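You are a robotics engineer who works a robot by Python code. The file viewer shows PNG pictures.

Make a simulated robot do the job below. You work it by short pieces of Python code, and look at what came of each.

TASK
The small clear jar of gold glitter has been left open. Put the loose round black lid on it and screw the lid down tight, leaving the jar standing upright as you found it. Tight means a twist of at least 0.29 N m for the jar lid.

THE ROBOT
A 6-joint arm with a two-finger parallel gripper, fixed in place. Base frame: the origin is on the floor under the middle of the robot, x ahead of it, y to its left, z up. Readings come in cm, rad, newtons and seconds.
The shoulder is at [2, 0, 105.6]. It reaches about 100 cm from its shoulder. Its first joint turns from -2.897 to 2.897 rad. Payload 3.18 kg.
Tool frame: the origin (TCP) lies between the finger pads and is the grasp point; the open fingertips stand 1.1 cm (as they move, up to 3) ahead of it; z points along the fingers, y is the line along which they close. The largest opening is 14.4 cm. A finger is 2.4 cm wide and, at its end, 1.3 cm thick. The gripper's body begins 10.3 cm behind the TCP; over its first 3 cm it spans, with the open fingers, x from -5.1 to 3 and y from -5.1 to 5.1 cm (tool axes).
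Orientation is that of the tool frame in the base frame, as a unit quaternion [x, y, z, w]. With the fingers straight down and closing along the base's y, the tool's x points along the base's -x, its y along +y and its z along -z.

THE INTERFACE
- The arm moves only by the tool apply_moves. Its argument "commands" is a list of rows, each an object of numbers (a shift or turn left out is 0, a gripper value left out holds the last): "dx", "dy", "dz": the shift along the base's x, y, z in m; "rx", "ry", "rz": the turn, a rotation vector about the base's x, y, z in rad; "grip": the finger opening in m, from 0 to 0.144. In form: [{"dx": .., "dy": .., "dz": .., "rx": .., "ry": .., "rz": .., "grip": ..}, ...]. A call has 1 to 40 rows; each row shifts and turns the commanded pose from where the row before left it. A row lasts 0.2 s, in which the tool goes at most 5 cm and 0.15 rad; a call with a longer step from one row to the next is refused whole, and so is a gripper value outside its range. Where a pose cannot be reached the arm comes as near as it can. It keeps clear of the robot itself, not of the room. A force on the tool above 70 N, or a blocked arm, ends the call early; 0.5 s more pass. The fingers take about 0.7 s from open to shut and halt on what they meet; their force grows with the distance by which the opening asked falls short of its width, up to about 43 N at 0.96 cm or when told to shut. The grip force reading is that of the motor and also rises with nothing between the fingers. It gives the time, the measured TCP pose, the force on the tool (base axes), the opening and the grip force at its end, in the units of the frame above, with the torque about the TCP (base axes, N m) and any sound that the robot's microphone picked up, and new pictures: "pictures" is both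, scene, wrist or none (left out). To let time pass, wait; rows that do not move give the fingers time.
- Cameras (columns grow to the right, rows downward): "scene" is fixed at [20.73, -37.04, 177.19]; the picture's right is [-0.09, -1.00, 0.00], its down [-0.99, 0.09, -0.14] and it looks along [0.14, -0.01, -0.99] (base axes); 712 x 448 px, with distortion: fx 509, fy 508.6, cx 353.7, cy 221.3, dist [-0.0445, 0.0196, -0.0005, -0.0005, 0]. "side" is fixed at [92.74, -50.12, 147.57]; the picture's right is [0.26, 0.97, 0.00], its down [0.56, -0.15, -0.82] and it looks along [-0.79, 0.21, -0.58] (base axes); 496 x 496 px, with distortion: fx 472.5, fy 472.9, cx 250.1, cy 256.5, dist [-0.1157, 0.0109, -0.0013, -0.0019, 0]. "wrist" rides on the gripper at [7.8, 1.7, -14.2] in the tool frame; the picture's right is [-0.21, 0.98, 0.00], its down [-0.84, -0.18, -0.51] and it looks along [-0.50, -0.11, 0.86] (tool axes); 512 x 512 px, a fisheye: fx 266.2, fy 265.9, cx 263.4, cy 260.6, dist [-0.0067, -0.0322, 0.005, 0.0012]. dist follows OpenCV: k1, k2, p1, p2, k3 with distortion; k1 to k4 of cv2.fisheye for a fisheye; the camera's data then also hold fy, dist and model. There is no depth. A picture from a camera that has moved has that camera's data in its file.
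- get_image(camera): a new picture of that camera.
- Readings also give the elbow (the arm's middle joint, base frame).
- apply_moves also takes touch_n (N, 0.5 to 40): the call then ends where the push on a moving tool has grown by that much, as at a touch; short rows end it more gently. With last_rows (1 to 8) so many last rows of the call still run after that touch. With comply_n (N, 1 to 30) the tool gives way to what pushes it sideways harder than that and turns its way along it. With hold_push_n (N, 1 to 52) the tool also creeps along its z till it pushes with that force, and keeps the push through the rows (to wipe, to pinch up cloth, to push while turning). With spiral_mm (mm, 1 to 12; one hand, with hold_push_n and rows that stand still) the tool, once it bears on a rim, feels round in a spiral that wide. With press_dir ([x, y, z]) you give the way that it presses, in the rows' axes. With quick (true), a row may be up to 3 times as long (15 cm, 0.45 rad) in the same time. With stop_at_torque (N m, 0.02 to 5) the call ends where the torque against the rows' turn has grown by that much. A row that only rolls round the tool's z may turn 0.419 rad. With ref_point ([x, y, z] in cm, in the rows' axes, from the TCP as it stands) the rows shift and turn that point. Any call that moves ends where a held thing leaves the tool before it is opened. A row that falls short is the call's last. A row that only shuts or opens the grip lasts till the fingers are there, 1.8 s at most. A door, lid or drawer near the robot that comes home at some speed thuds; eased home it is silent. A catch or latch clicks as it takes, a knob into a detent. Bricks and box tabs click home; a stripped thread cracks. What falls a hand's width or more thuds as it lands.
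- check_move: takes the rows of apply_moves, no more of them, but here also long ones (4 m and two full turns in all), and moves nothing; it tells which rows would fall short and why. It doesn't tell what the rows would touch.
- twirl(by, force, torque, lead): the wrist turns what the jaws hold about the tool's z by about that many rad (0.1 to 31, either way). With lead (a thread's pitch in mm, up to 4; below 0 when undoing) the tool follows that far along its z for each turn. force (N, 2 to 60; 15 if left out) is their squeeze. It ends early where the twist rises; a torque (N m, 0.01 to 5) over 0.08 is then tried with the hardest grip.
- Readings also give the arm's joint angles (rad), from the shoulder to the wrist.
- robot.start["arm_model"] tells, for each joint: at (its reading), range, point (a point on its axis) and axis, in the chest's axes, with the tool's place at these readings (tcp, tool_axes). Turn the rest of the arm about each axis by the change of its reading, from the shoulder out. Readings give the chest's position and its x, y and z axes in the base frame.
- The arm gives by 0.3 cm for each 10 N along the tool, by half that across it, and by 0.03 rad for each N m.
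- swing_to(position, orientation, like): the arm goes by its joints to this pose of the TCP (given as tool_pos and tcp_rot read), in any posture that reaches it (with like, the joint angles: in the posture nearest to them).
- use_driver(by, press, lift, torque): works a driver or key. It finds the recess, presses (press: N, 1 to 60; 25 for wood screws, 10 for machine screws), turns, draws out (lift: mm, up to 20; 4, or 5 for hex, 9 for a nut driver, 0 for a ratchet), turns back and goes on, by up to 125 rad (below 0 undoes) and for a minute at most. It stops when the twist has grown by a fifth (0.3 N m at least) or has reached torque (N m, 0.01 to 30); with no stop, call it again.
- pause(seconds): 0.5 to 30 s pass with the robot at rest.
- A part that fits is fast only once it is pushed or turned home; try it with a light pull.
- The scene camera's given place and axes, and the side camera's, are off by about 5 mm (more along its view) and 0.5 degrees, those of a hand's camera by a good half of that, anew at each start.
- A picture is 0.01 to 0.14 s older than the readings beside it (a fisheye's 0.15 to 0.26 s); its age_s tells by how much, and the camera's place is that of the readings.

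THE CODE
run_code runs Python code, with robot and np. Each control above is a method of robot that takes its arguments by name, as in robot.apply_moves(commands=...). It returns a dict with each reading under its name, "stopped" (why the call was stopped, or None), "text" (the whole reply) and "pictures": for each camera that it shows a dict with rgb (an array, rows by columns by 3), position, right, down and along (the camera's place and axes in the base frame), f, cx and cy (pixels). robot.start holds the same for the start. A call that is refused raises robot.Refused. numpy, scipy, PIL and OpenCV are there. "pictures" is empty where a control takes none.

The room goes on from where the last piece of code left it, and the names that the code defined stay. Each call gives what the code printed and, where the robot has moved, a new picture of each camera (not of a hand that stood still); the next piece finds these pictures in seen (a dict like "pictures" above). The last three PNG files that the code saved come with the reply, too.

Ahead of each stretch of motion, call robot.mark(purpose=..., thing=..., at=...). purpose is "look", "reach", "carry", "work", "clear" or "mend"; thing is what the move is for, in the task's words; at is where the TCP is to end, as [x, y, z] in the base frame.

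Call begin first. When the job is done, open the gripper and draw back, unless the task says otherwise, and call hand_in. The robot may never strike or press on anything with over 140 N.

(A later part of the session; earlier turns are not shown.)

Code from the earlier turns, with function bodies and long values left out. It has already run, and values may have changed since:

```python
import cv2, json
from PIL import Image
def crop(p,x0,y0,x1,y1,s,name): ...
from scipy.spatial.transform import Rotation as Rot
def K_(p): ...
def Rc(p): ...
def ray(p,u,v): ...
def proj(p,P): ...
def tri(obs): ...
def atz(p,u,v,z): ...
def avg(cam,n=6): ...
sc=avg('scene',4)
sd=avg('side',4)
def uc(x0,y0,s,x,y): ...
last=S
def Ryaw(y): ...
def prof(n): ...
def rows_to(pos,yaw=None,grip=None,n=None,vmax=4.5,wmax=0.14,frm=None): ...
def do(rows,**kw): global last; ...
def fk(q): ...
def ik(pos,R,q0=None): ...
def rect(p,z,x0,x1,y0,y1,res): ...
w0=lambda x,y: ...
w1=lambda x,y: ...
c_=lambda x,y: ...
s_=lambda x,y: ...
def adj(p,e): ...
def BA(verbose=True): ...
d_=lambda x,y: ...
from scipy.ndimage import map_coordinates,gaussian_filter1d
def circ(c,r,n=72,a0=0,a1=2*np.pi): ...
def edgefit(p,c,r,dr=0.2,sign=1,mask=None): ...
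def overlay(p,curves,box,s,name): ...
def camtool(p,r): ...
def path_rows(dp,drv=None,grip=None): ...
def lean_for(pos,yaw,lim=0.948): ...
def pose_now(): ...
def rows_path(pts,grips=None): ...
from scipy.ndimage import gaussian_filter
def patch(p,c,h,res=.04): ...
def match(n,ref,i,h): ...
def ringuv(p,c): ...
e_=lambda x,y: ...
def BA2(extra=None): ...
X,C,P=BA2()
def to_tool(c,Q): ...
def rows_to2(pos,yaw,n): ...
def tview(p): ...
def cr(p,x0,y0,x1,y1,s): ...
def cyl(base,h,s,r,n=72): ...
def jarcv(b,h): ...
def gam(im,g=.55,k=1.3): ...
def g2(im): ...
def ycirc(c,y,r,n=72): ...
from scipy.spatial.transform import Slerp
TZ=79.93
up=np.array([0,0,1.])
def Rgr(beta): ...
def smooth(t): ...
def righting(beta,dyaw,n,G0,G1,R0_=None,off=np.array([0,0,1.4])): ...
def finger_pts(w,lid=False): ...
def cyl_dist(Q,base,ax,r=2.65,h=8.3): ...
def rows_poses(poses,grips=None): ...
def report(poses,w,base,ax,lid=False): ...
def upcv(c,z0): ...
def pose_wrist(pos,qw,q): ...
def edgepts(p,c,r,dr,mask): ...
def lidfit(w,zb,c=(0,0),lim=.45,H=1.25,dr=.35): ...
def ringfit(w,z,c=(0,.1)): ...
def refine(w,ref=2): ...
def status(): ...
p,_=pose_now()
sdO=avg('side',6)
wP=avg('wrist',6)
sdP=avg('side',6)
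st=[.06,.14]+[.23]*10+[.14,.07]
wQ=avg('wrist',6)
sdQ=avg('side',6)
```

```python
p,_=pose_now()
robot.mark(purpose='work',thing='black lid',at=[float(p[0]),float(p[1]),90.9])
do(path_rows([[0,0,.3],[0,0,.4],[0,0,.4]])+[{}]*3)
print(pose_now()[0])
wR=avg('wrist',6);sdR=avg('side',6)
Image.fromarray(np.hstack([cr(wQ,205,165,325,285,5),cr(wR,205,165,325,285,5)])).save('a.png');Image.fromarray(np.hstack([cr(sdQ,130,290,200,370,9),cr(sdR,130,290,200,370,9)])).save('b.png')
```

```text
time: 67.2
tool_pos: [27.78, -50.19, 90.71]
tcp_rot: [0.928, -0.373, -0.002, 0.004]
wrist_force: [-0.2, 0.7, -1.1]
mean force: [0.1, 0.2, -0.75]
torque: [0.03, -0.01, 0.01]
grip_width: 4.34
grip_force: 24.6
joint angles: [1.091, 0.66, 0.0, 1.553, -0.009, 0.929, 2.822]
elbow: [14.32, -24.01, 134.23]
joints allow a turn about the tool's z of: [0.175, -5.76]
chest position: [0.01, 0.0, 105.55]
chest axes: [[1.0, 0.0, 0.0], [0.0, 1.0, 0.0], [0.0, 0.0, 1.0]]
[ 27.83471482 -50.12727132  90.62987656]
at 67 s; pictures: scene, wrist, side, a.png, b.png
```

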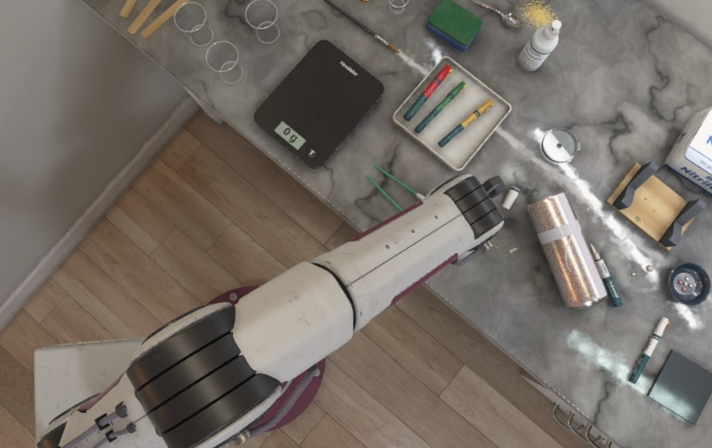

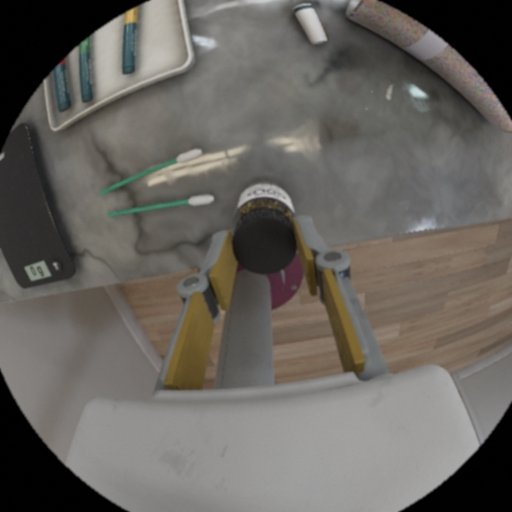

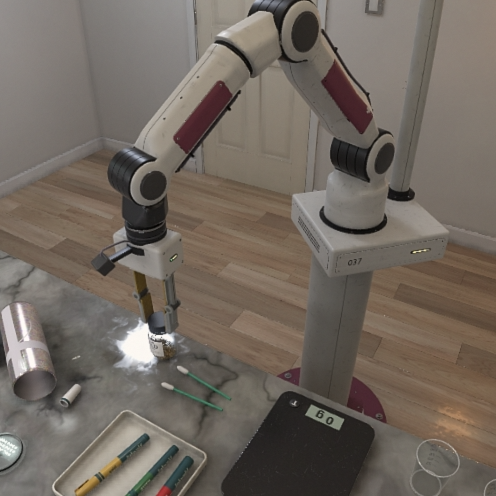

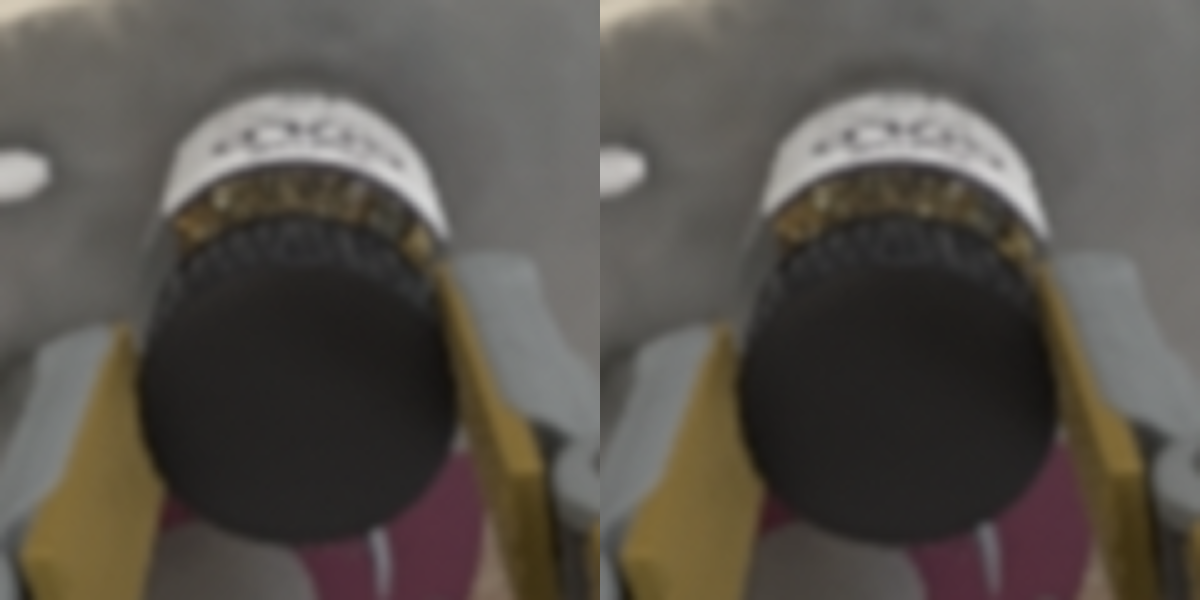

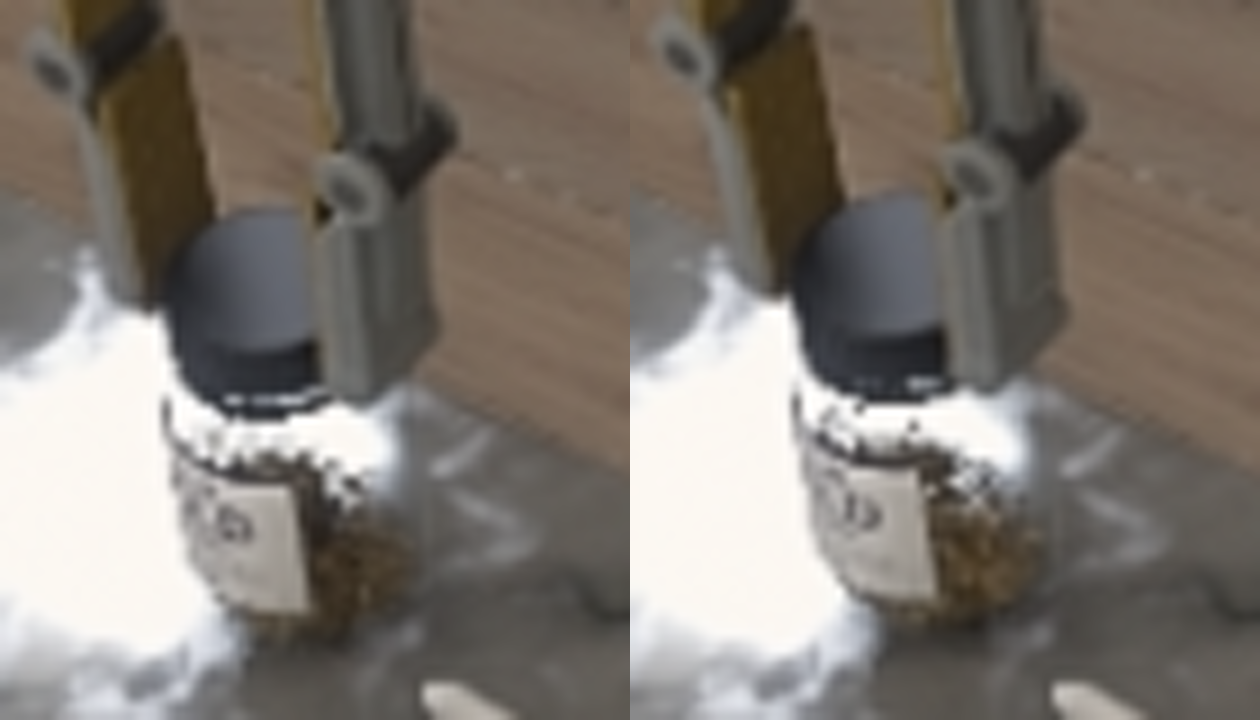

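```python
st=np.array([.07,.16]+[.253]*12+[.16,.07]);w=st/st.sum()
robot.mark(purpose='work',thing='jar of gold glitter',at=[28.3,-50.85,90.3])
rows=[dict(rz=float(v)) for v in st]
rows[0]['dz']=.001
rows+=path_rows([[.2,-.35,-.05],[.2,-.35,-.15],[0,0,-.2],[0,0,-.15]])+[{}]*2
chk=robot.check_move(commands=rows)['text'];print(chk)
if 'every row' in chk:
    do(rows);p,R=pose_now();print(p,R.apply([0,0,1]))
    wS=avg('wrist',6);sdS=avg('side',6)
    Image.fromarray(np.hstack([cr(wR,205,165,325,285,5),cr(wS,205,165,325,285,5)])).save('a.png');crop(sdS,130,290,200,370,9,'b.png')
```

```text
every row is in reach
time: 71.7
tool_pos: [28.29, -50.86, 90.44]
tcp_rot: [0.204, 0.979, 0.003, 0.0]
wrist_force: [-0.8, 0.9, 3.0]
mean force: [-0.65, 0.81, 2.22]
torque: [0.0, 0.02, -0.02]
grip_width: 4.34
grip_force: 24.3
joint angles: [1.094, 0.682, 0.0, 1.518, 0.005, 0.942, -0.686]
elbow: [14.72, -24.62, 133.59]
joints allow a turn about the tool's z of: [3.665, -2.269]
chest position: [0.01, 0.0, 105.55]
chest axes: [[1.0, 0.0, 0.0], [0.0, 1.0, 0.0], [0.0, 0.0, 1.0]]
[ 28.34119957 -50.8146695   90.39113024] [ 0.00233775  0.0040318  -0.99998914]
at 72 s; pictures: scene, wrist, side, a.png, b.png
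```

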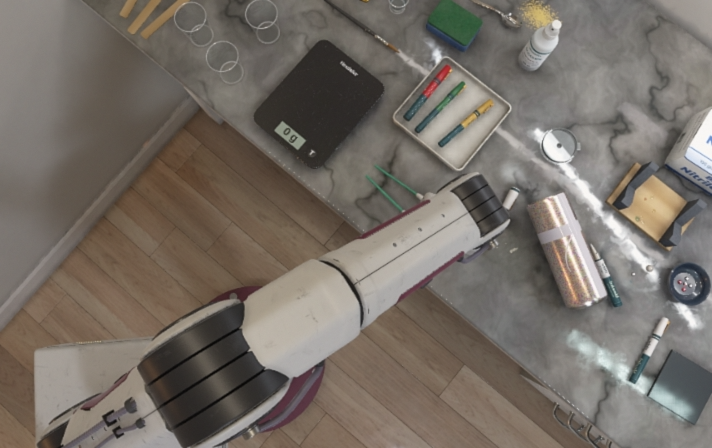

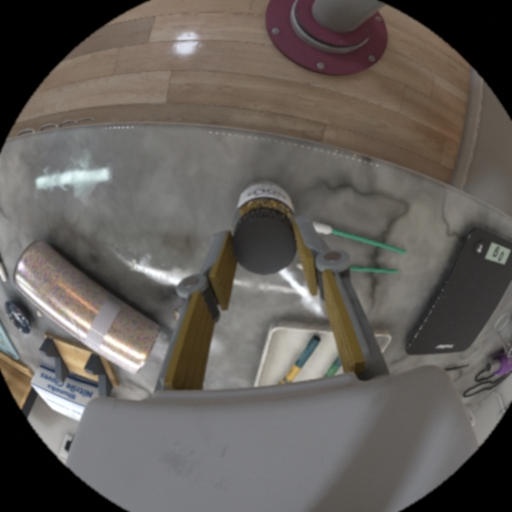

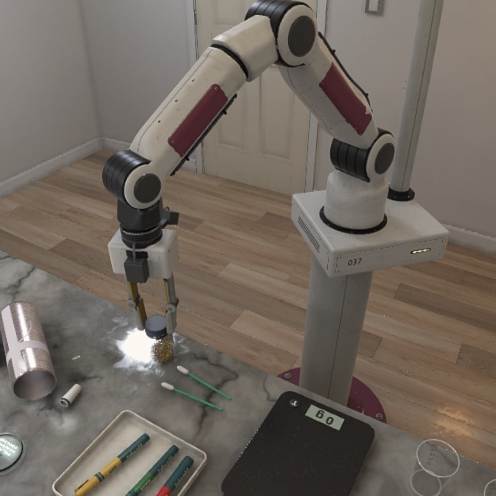

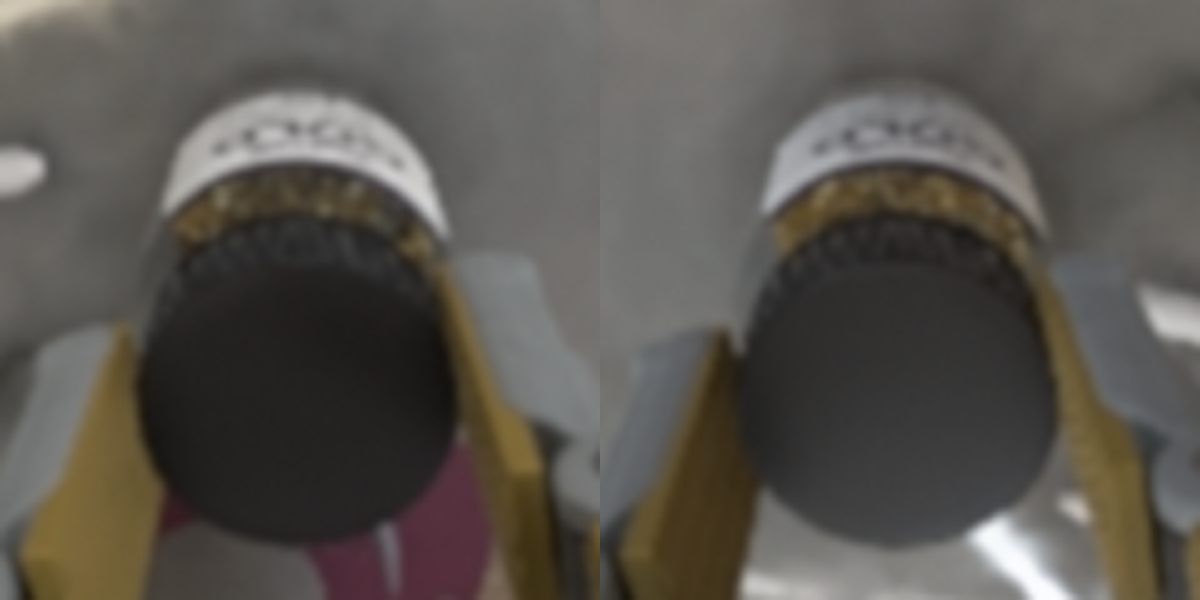

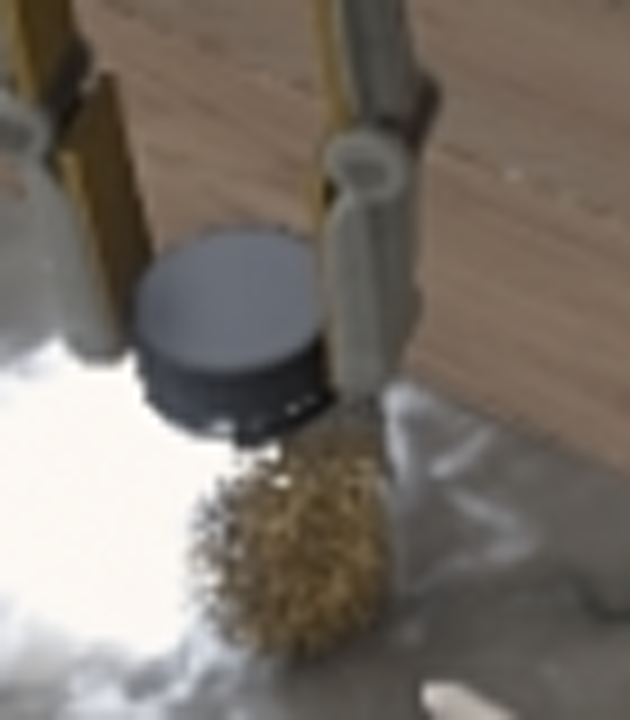

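```python
robot.mark(purpose='work',thing='black lid',at=[28.3,-50.85,90.2])
do([dict(grip=0.0)]+[{}]*6,hold_push_n=50)
p,R=pose_now();print(p,R.apply([0,0,1]))
wT=avg('wrist',6);sdT=avg('side',6)
Image.fromarray(np.hstack([cr(wS,205,165,325,285,5),cr(wT,205,165,325,285,5)])).save('a.png');Image.fromarray(np.hstack([cr(sdS,130,290,200,370,9),cr(sdT,130,290,200,370,9)])).save('b.png')
```

```text
time: 74.1
tool_pos: [28.48, -50.79, 90.4]
tcp_rot: [0.204, 0.979, 0.002, -0.001]
wrist_force: [-4.6, 6.7, 51.0]
mean force: [-4.62, 6.37, 49.48]
torque: [0.38, 0.26, -0.03]
grip_width: 4.34
grip_force: 41.4
joint angles: [1.093, 0.689, 0.0, 1.51, 0.002, 0.946, -0.684]
elbow: [14.84, -24.75, 133.63]
joints allow a turn about the tool's z of: [3.665, -2.269]
chest position: [0.03, 0.06, 105.69]
chest axes: [[1.0, 0.0, 0.0005], [0.0, 1.0, -0.0008], [-0.0005, 0.0008, 1.0]]
[ 28.4410056  -50.87222462  90.26735304] [-0.00061241  0.00403598 -0.99999167]
at 74 s; pictures: scene, wrist, side, a.png, b.png
```

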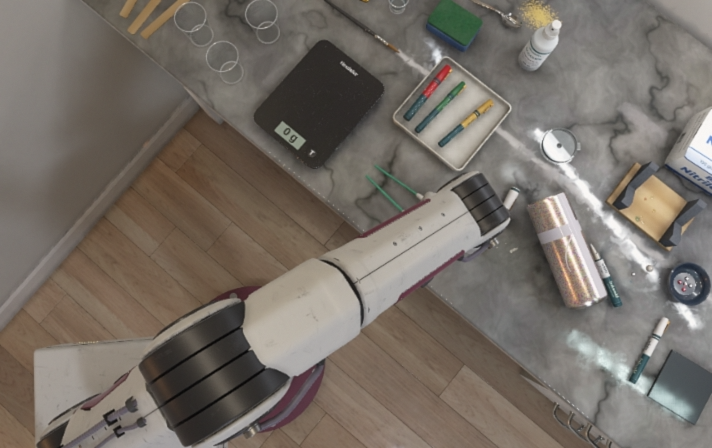

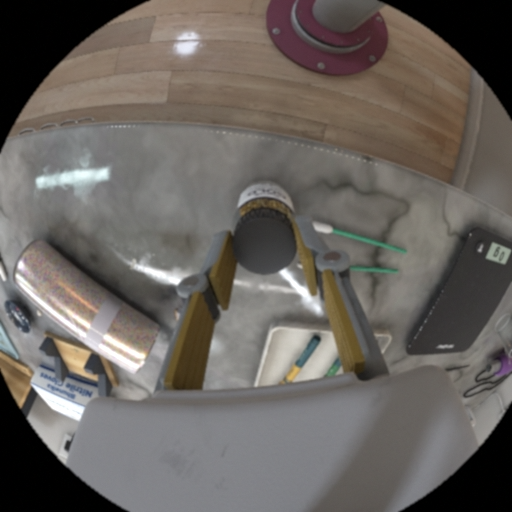

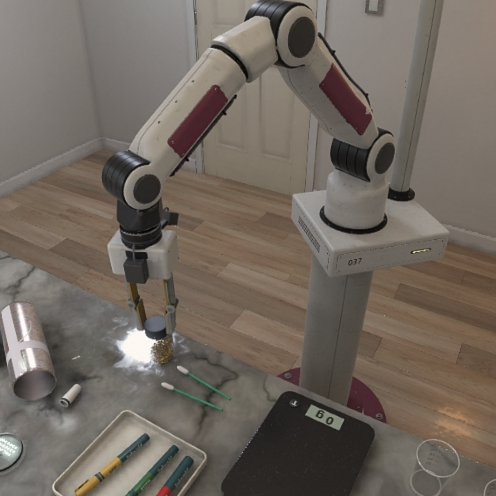

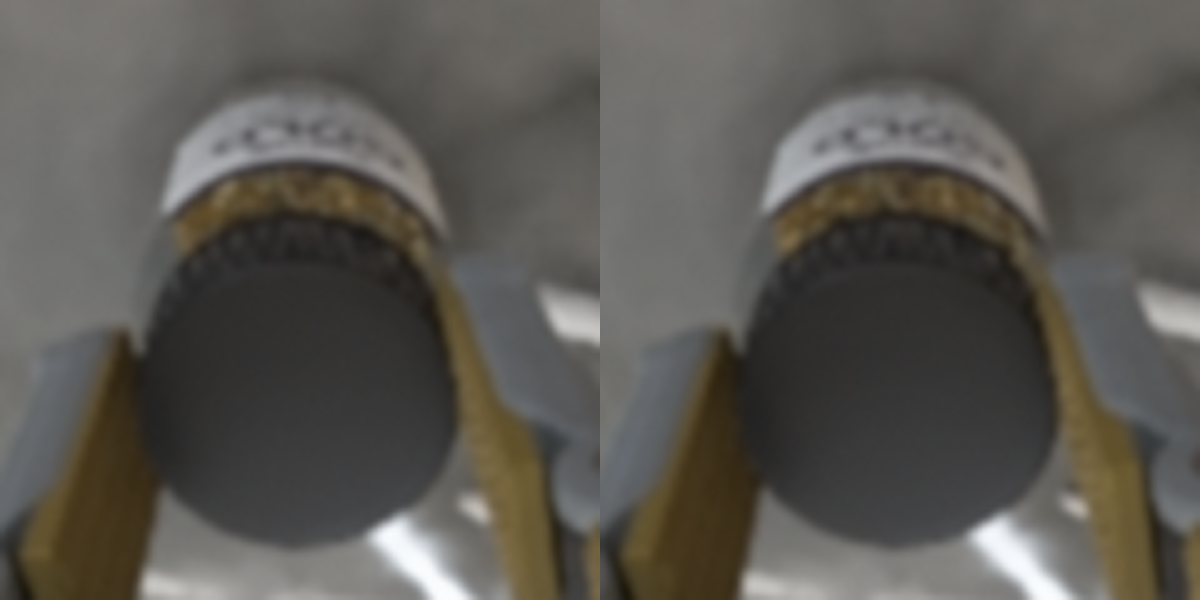

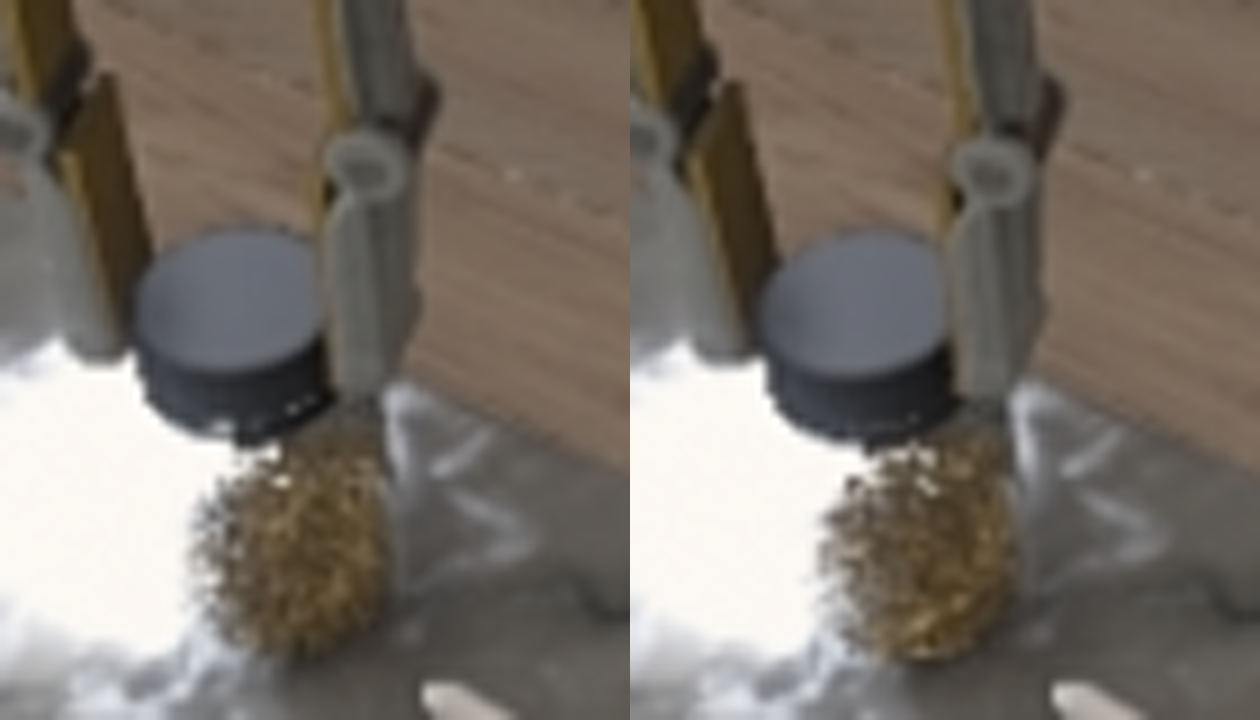

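```python
rows=[dict(dx=-.0003,dy=.0004,rz=-.025),dict(dx=-.0003,dy=.0004,rz=-.04)]+[dict(rz=-.04)]*16
do(rows,hold_push_n=52,stop_at_torque=0.42)
p,R=pose_now();print(p,R.apply([0,0,1]))
wU=avg('wrist',6);sdU=avg('side',6)
Image.fromarray(np.hstack([cr(wT,205,165,325,285,5),cr(wU,205,165,325,285,5)])).save('a.png');Image.fromarray(np.hstack([cr(sdT,130,290,200,370,9),cr(sdU,130,290,200,370,9)])).save('b.png')
```

```text
time: 79.5
tool_pos: [28.53, -51.04, 90.28]
tcp_rot: [0.524, 0.852, -0.001, 0.008]
wrist_force: [-0.1, -0.6, 52.9]
torque: [0.01, 0.07, 0.27]
grip_width: 4.34
grip_force: 41.9
joint angles: [1.093, 0.682, 0.0, 1.525, 0.005, 0.92, 0.007]
elbow: [15.14, -24.64, 133.62]
joints allow a turn about the tool's z of: [2.967, -2.967]
chest position: [0.03, 0.06, 105.69]
chest axes: [[1.0, 0.0, 0.0004], [0.0, 1.0, -0.0007], [-0.0004, 0.0007, 1.0]]
[ 28.53893488 -51.024239    90.20248075] [ 0.01143282 -0.0106195  -0.99987825]
at 79 s; pictures: scene, wrist, side, a.png, b.png
```

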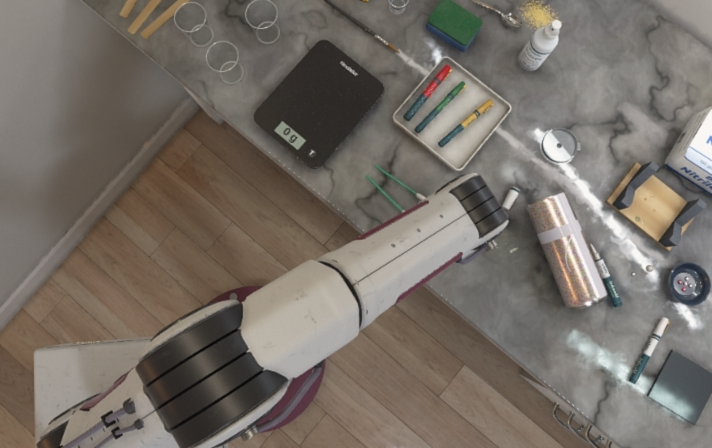

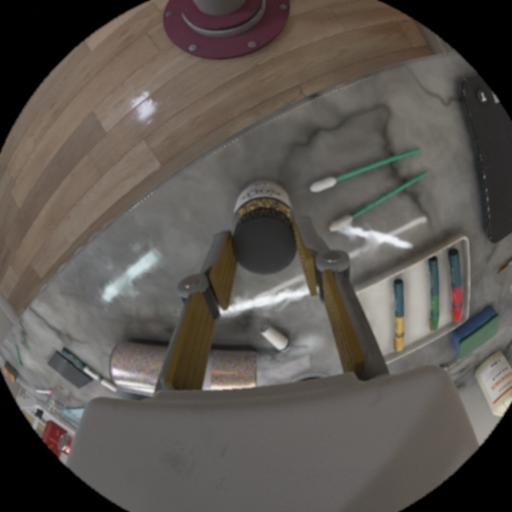

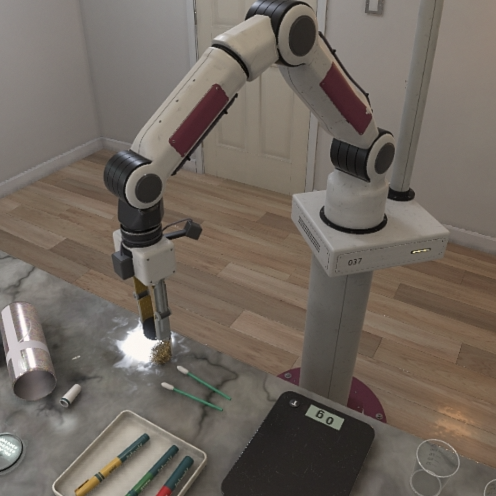

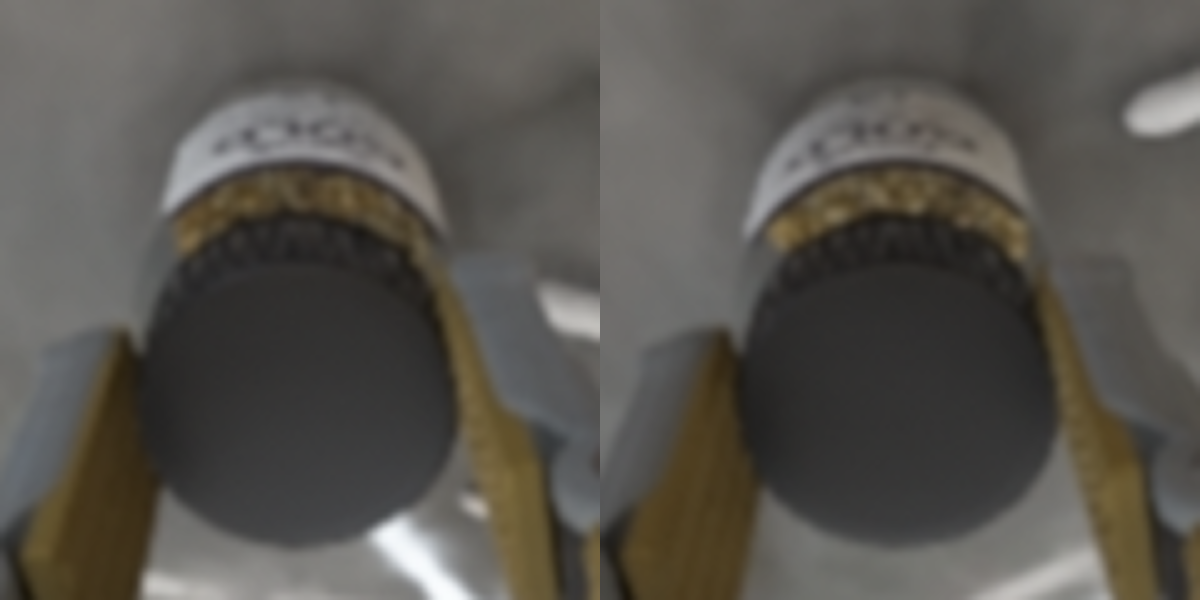

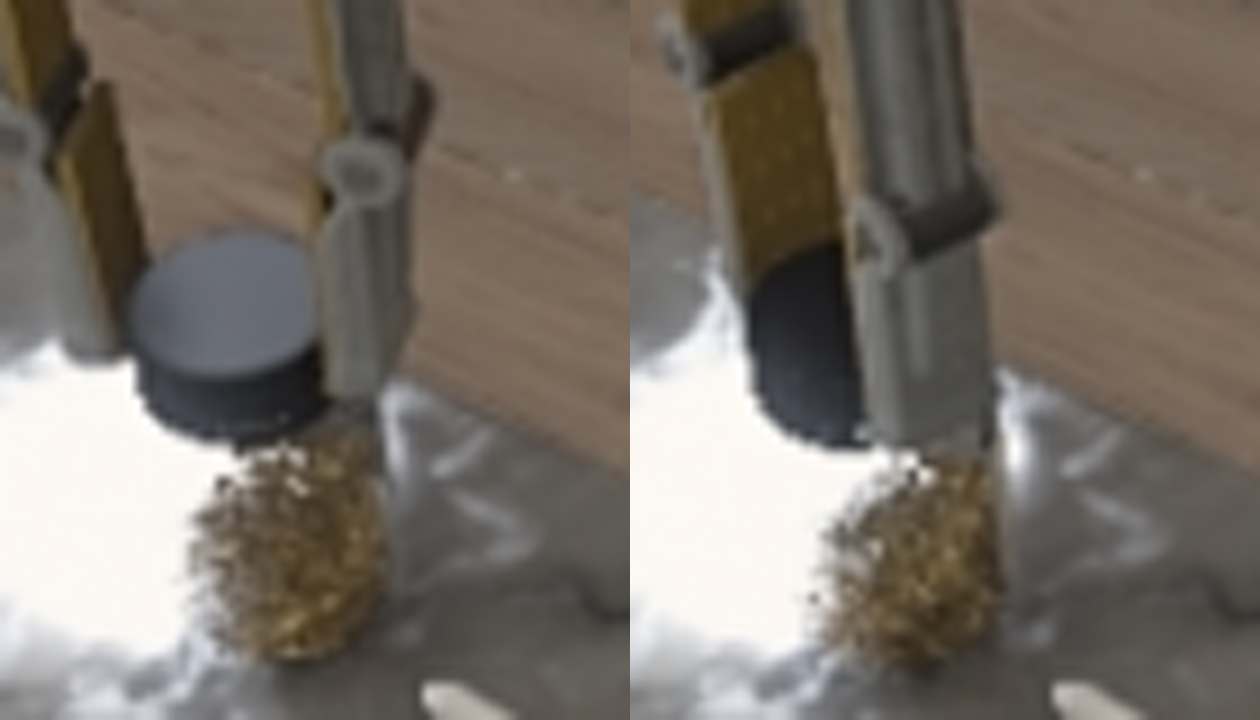

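```python
def rest(n):
    global last
    for i in range(n):
        last=robot.pause(seconds=0.5);print(last['time'],last['tool_pos'],last.get('mean force'),last['torque'],last['joint angles'][-1])
rest(4)
def unwrap(w,z0=5.2,z1=8.8):
    t=np.radians(np.arange(-60,84,.5));z=np.arange(z0,z1,.04);Tt,Z=np.meshgrid(t,z)
    uv=proj(tview(w),np.c_[-.06+2.6*np.cos(Tt.ravel()),2.6*np.sin(Tt.ravel()),Z.ravel()])
    return map_coordinates(w['rgb'].astype(float).mean(2),[uv[:,1],uv[:,0]],order=3).reshape(Tt.shape).astype(np.float32)
def relturn(w1,w2):
    A=unwrap(w1);B=unwrap(w2);A=A-gaussian_filter(A,12);B=B-gaussian_filter(B,12)
    m=cv2.matchTemplate(B,A[15:65,80:220],cv2.TM_CCOEFF_NORMED);i,j=np.unravel_index(m.argmax(),m.shape);return (j-80)*.5,(i-15)*.04,m.max()
print(relturn(wS,wT),relturn(wT,wU))
```

```text
80.0 [28.53, -51.04, 90.28] [0.17, 0.29, 52.64] [0.04, 0.03, 0.09] 0.016
80.5 [28.53, -51.04, 90.28] [0.24, 0.09, 52.82] [0.05, 0.07, 0.05] 0.017
81.0 [28.52, -51.04, 90.28] [0.42, 0.28, 52.7] [0.0, 0.05, 0.03] 0.019
81.5 [28.52, -51.04, 90.28] [0.13, -0.1, 52.8] [0.03, 0.1, 0.02] 0.019
(np.float64(0.0), np.float64(0.04), np.float32(0.98885024)) (np.float64(-12.0), np.float64(0.04), np.float32(0.9207075))
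at 82 s; pictures: scene, wrist, side
```

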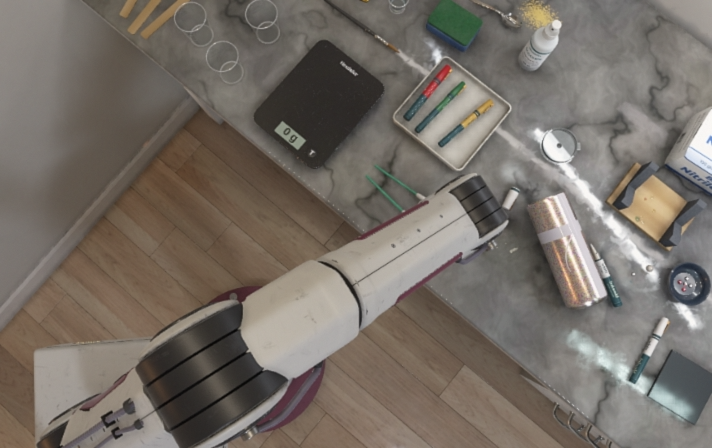

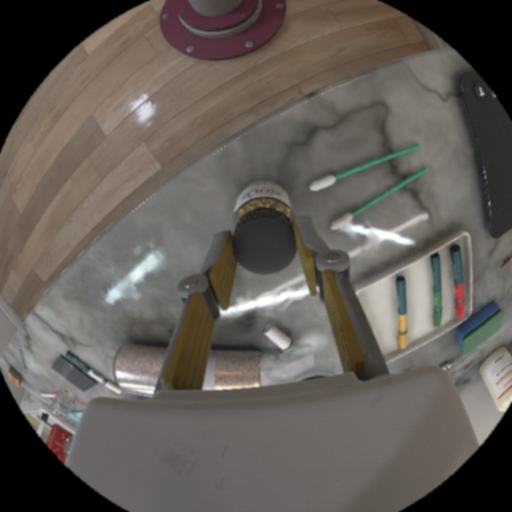

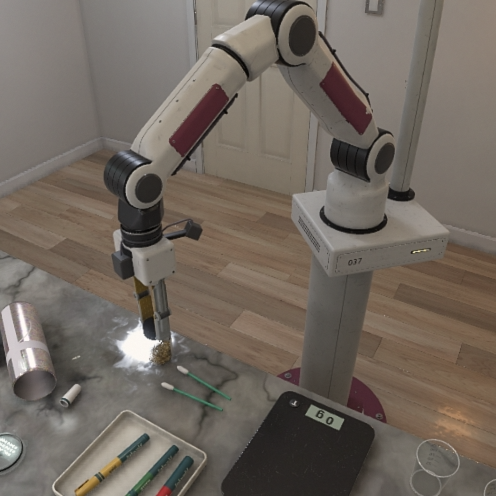

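```python
robot.mark(purpose='work',thing='black lid',at=[28.5,-51.0,90.2])
do([dict(dz=-.0014),dict(dz=-.0012)]+[dict(rz=-.03)]+[dict(rz=-.045)]*6,stop_at_torque=0.35)
p,R=pose_now();print(p,R.apply([0,0,1]))
wV=avg('wrist',6);sdV=avg('side',6);print(relturn(wU,wV),relturn(wT,wV))
Image.fromarray(np.hstack([cr(wU,205,165,325,285,5),cr(wV,205,165,325,285,5)])).save('a.png');Image.fromarray(np.hstack([cr(sdU,130,290,200,370,9),cr(sdV,130,290,200,370,9)])).save('b.png')
```

```text
time: 83.0
tool_pos: [28.54, -51.03, 90.4]
tcp_rot: [0.542, 0.84, -0.001, 0.007]
wrist_force: [-0.2, 0.7, 2.5]
torque: [0.08, 0.02, 0.0]
grip_width: 4.34
grip_force: 41.7
joint angles: [1.094, 0.682, 0.0, 1.52, 0.005, 0.927, 0.047]
elbow: [14.64, -24.78, 133.53]
joints allow a turn about the tool's z of: [2.967, -2.967]
chest position: [-0.03, -0.09, 105.59]
chest axes: [[1.0, 0.0, 0.0], [0.0, 1.0, 0.0], [0.0, 0.0, 1.0]]
stopped in row 5: the torque grew by the amount asked; the commanded pose is now the measured one
[ 28.51799671 -51.05675952  90.33994248] [ 0.01003016 -0.00932649 -0.9999062 ]
(np.float64(-1.0), np.float64(0.0), np.float32(0.9827236)) (np.float64(-13.5), np.float64(0.08), np.float32(0.92721725))
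at 83 s; pictures: scene, wrist, side, a.png, b.png
```

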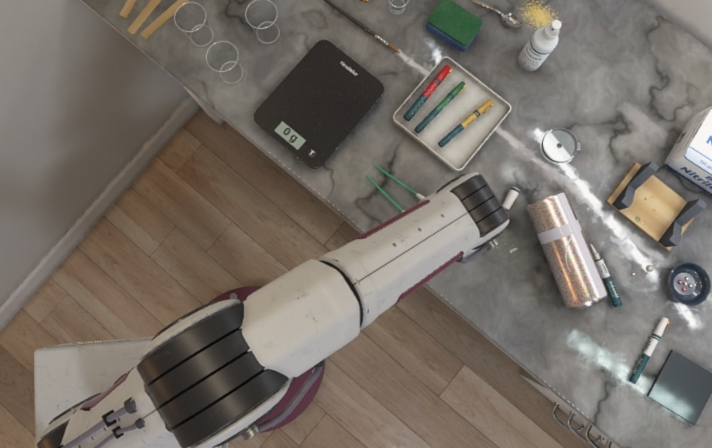

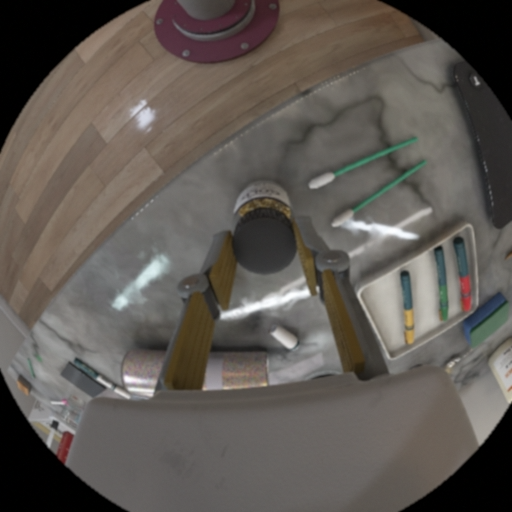

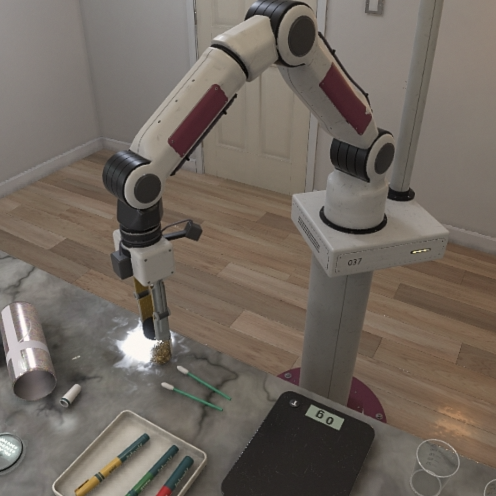

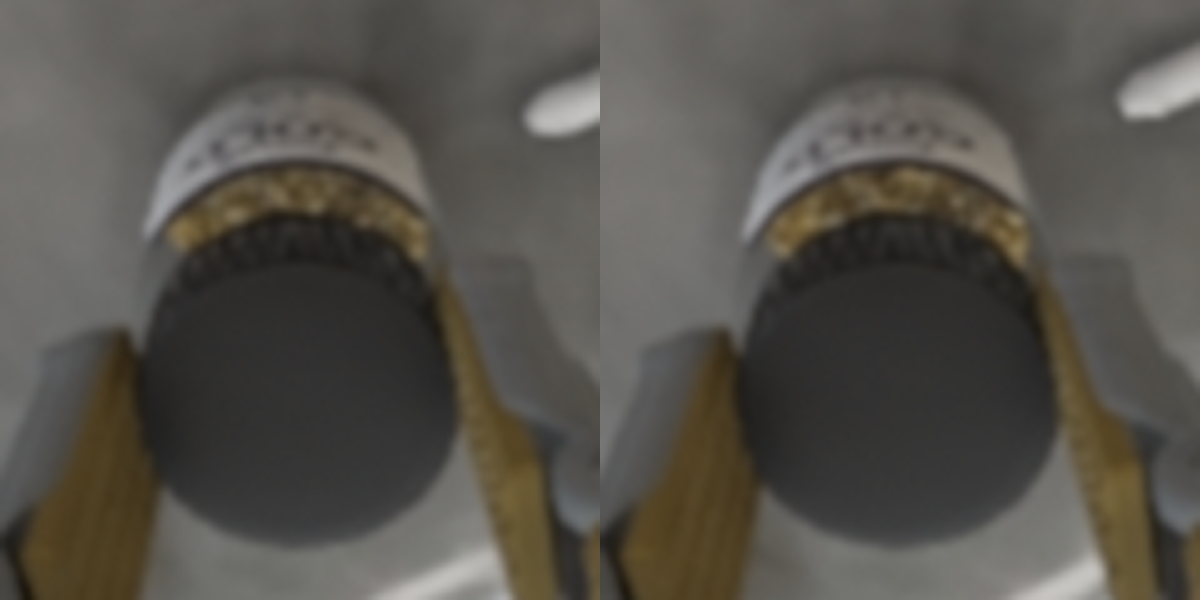

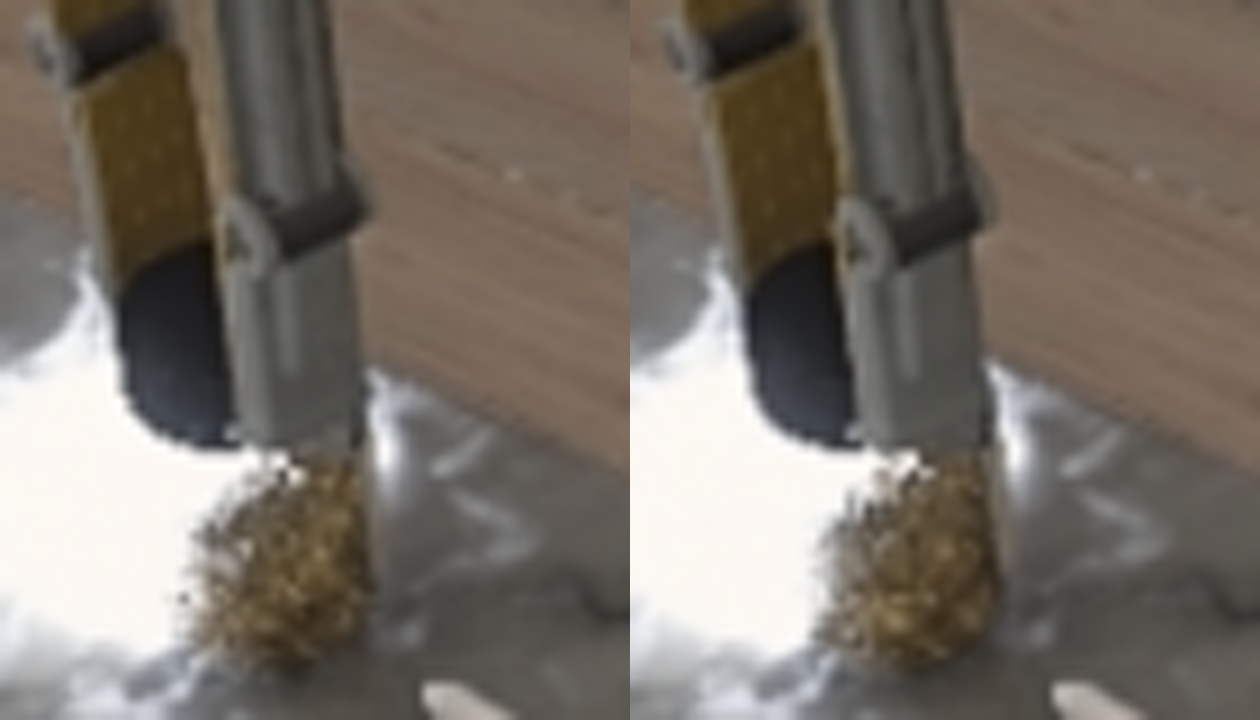

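```python
p,R=pose_now();xh=R.apply([1,0,0]);yaw=np.arctan2(-xh[1],-xh[0]);Ga=p+R.apply([-.06,0,2.45]);Gb=np.array([30.38,-55.42,Ga[2]])
Rb,al=lean_for(np.array([30.28,-55.25,90.35]),yaw);print(yaw,al,Ga)
sl=Slerp([0,1],Rot.concatenate([R,Rb]));fs=np.cumsum(prof(9)).clip(0,1)
poses=[(Ga+(Gb-Ga)*f-sl(f).apply([-.06,0,2.45]),sl(f)) for f in fs]
rows=[dict(grip=0.040)]+rows_poses(poses);chk=robot.check_move(commands=rows)['text'];print(chk)
if 'every row' in chk:
    robot.mark(purpose='carry',thing='jar of gold glitter',at=[float(v) for v in poses[-1][0]])
    do(rows)
    wW=avg('wrist',6);sdW=avg('side',6)
    overlay(adj(wW,X[12:18]),upcv(Gb,TZ)[:2],(190,160,340,300),6,'a.png');overlay(adj(sdW,X[6:12]),upcv(Gb,TZ)[:3],(95,295,185,385),10,'b.png')
```

```text
-1.1450752093843994 0.06717197671180258 [ 28.56734727 -51.13424953  87.89093047]
every row is in reach
time: 85.4
tool_pos: [30.29, -55.21, 90.23]
tcp_rot: [0.54, 0.841, -0.015, 0.027]
wrist_force: [-0.3, 0.3, 3.3]
torque: [0.06, 0.1, -0.02]
grip_width: 4.34
grip_force: 11.0
joint angles: [1.098, 0.759, 0.0, 1.372, 0.0, 0.949, 0.044]
elbow: [15.75, -26.68, 131.28]
joints allow a turn about the tool's z of: [2.967, -2.967]
chest position: [-0.03, -0.08, 105.59]
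chest axes: [[1.0, 0.0, 0.0], [0.0, 1.0, -0.0001], [0.0, 0.0001, 1.0]]
at 85 s; pictures: scene, wrist, side, a.png, b.png
```

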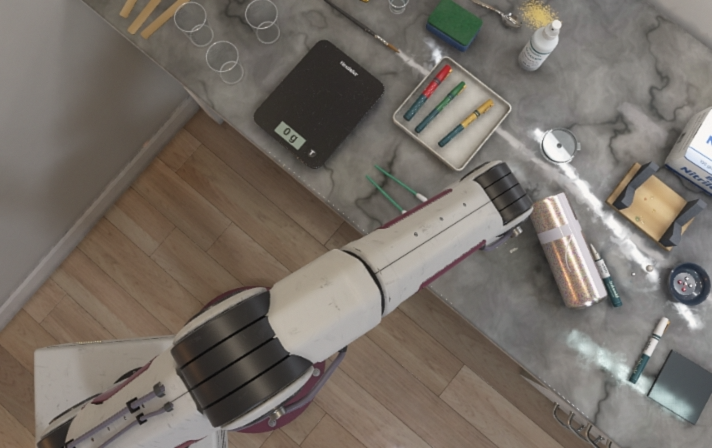

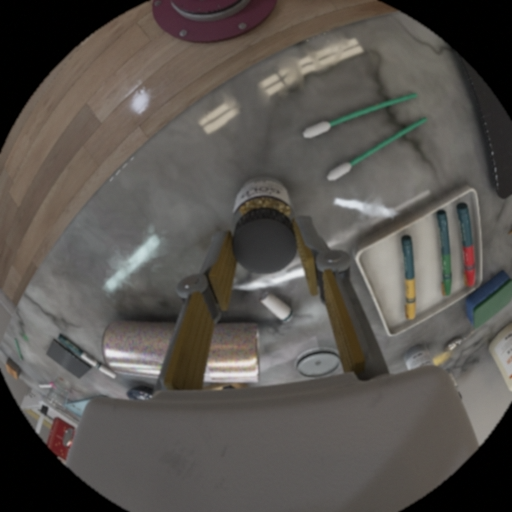

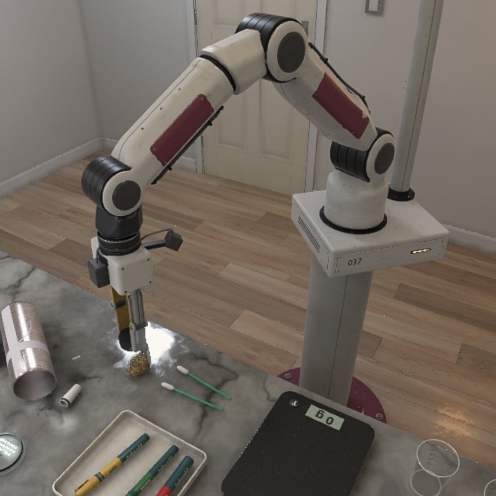

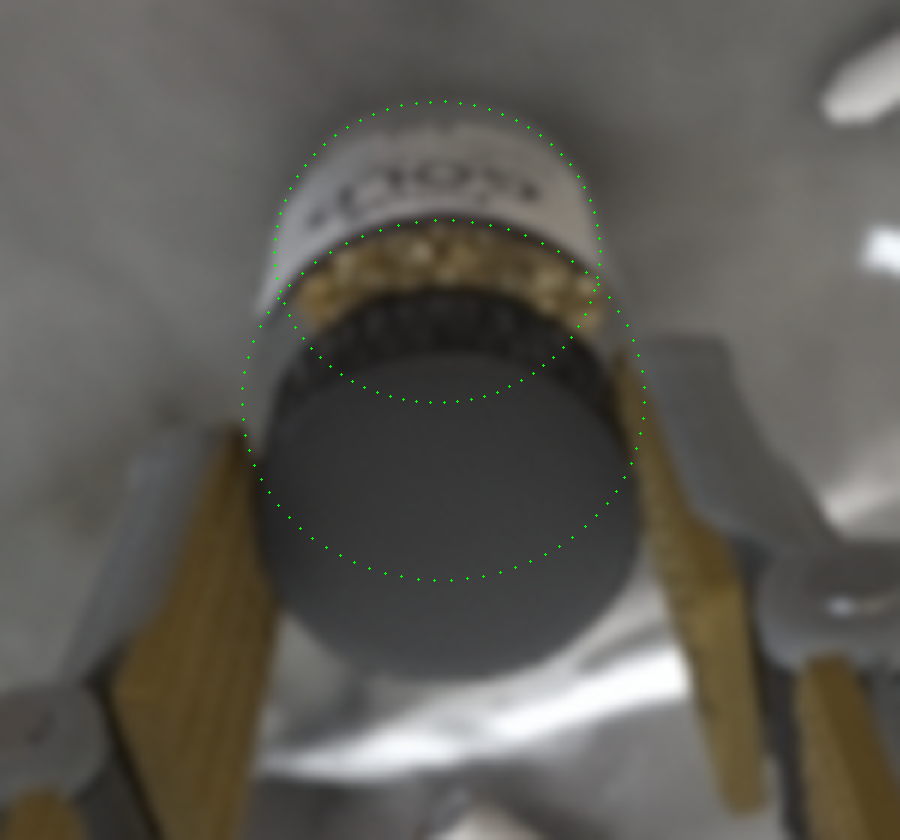

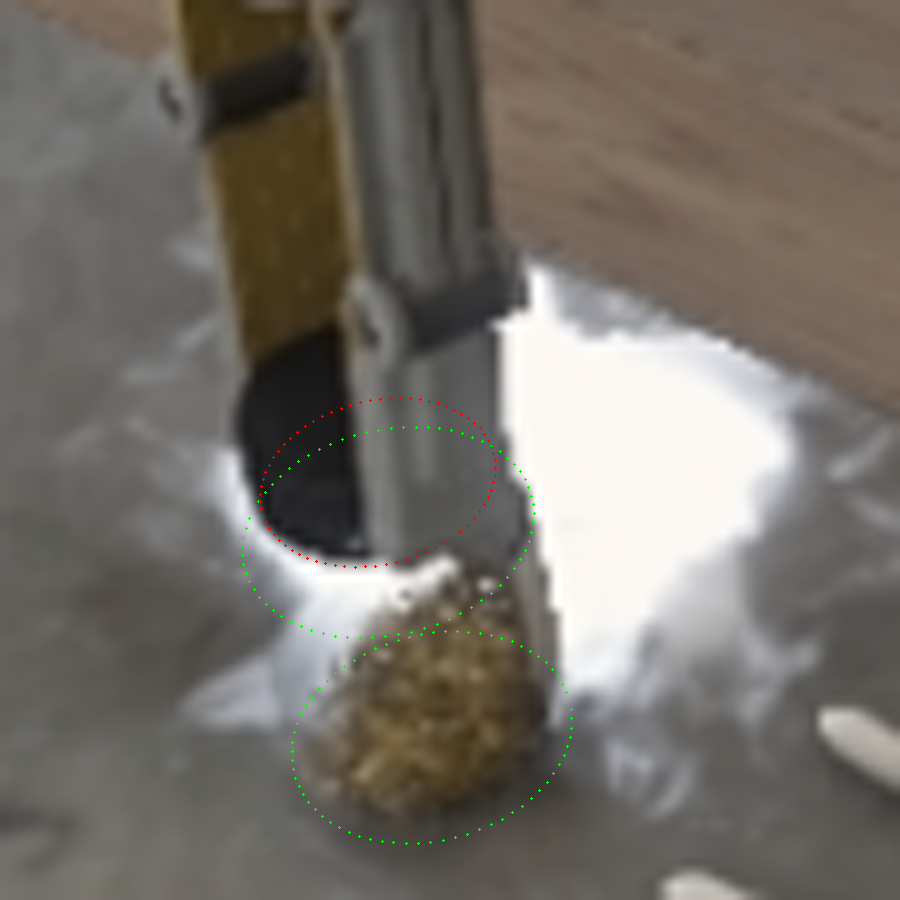

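```python
p,R=pose_now();Tf=np.array([23.5,-42.0])
f=[0,.02,.08,.2,.38,.58,.77,.92,1];z=[90.9,92.4,94.2,95.8,97,97.7,98,98,98]
poses=[]
for a_,b_ in zip(f,z):
    pp=np.array([*(p[:2]+(Tf-p[:2])*a_),b_]);poses.append((pp,lean_for(pp,yaw)[0]))
m=min(cyl_dist(pp+R.apply(finger_pts(8)),[*Gb[:2],TZ],up,h=8.7) for pp,R in poses)
rows=[dict(grip=0.08)]+rows_poses(poses);chk=robot.check_move(commands=rows)['text'];print(m,chk)
if 'every row' in chk and m>1:
    robot.mark(purpose='clear',thing='jar of gold glitter',at=[23.5,-42.0,98.0])
    do(rows)
    wZ=avg('wrist',6);sdZ=avg('side',6);scZ=avg('scene',6)
    Image.fromarray(np.hstack([cr(sc,355,150,535,320,4),cr(scZ,355,150,535,320,4)])).save('a.png')
    Image.fromarray(np.hstack([cr(sd,85,300,205,410,6),cr(sdZ,85,300,205,410,6)])).save('b.png')
    crop(wZ,160,220,400,400,5,'c.png')
```

```text
1.3395242306388706 every row is in reach
time: 88.5
tool_pos: [23.56, -42.04, 97.93]
tcp_rot: [0.54, 0.842, -0.003, 0.005]
wrist_force: [-0.6, 1.0, -0.5]
torque: [-0.02, 0.01, -0.01]
grip_width: 7.98
grip_force: 0.0
joint angles: [1.098, 0.361, 0.0, 1.836, 0.0, 0.932, 0.044]
elbow: [9.94, -15.8, 140.97]
joints allow a turn about the tool's z of: [2.967, -2.967]
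chest position: [-0.03, -0.09, 105.59]
chest axes: [[1.0, 0.0, 0.0], [0.0, 1.0, 0.0], [0.0, 0.0, 1.0]]
at 88 s; pictures: scene, wrist, side, a.png, b.png, c.png
```

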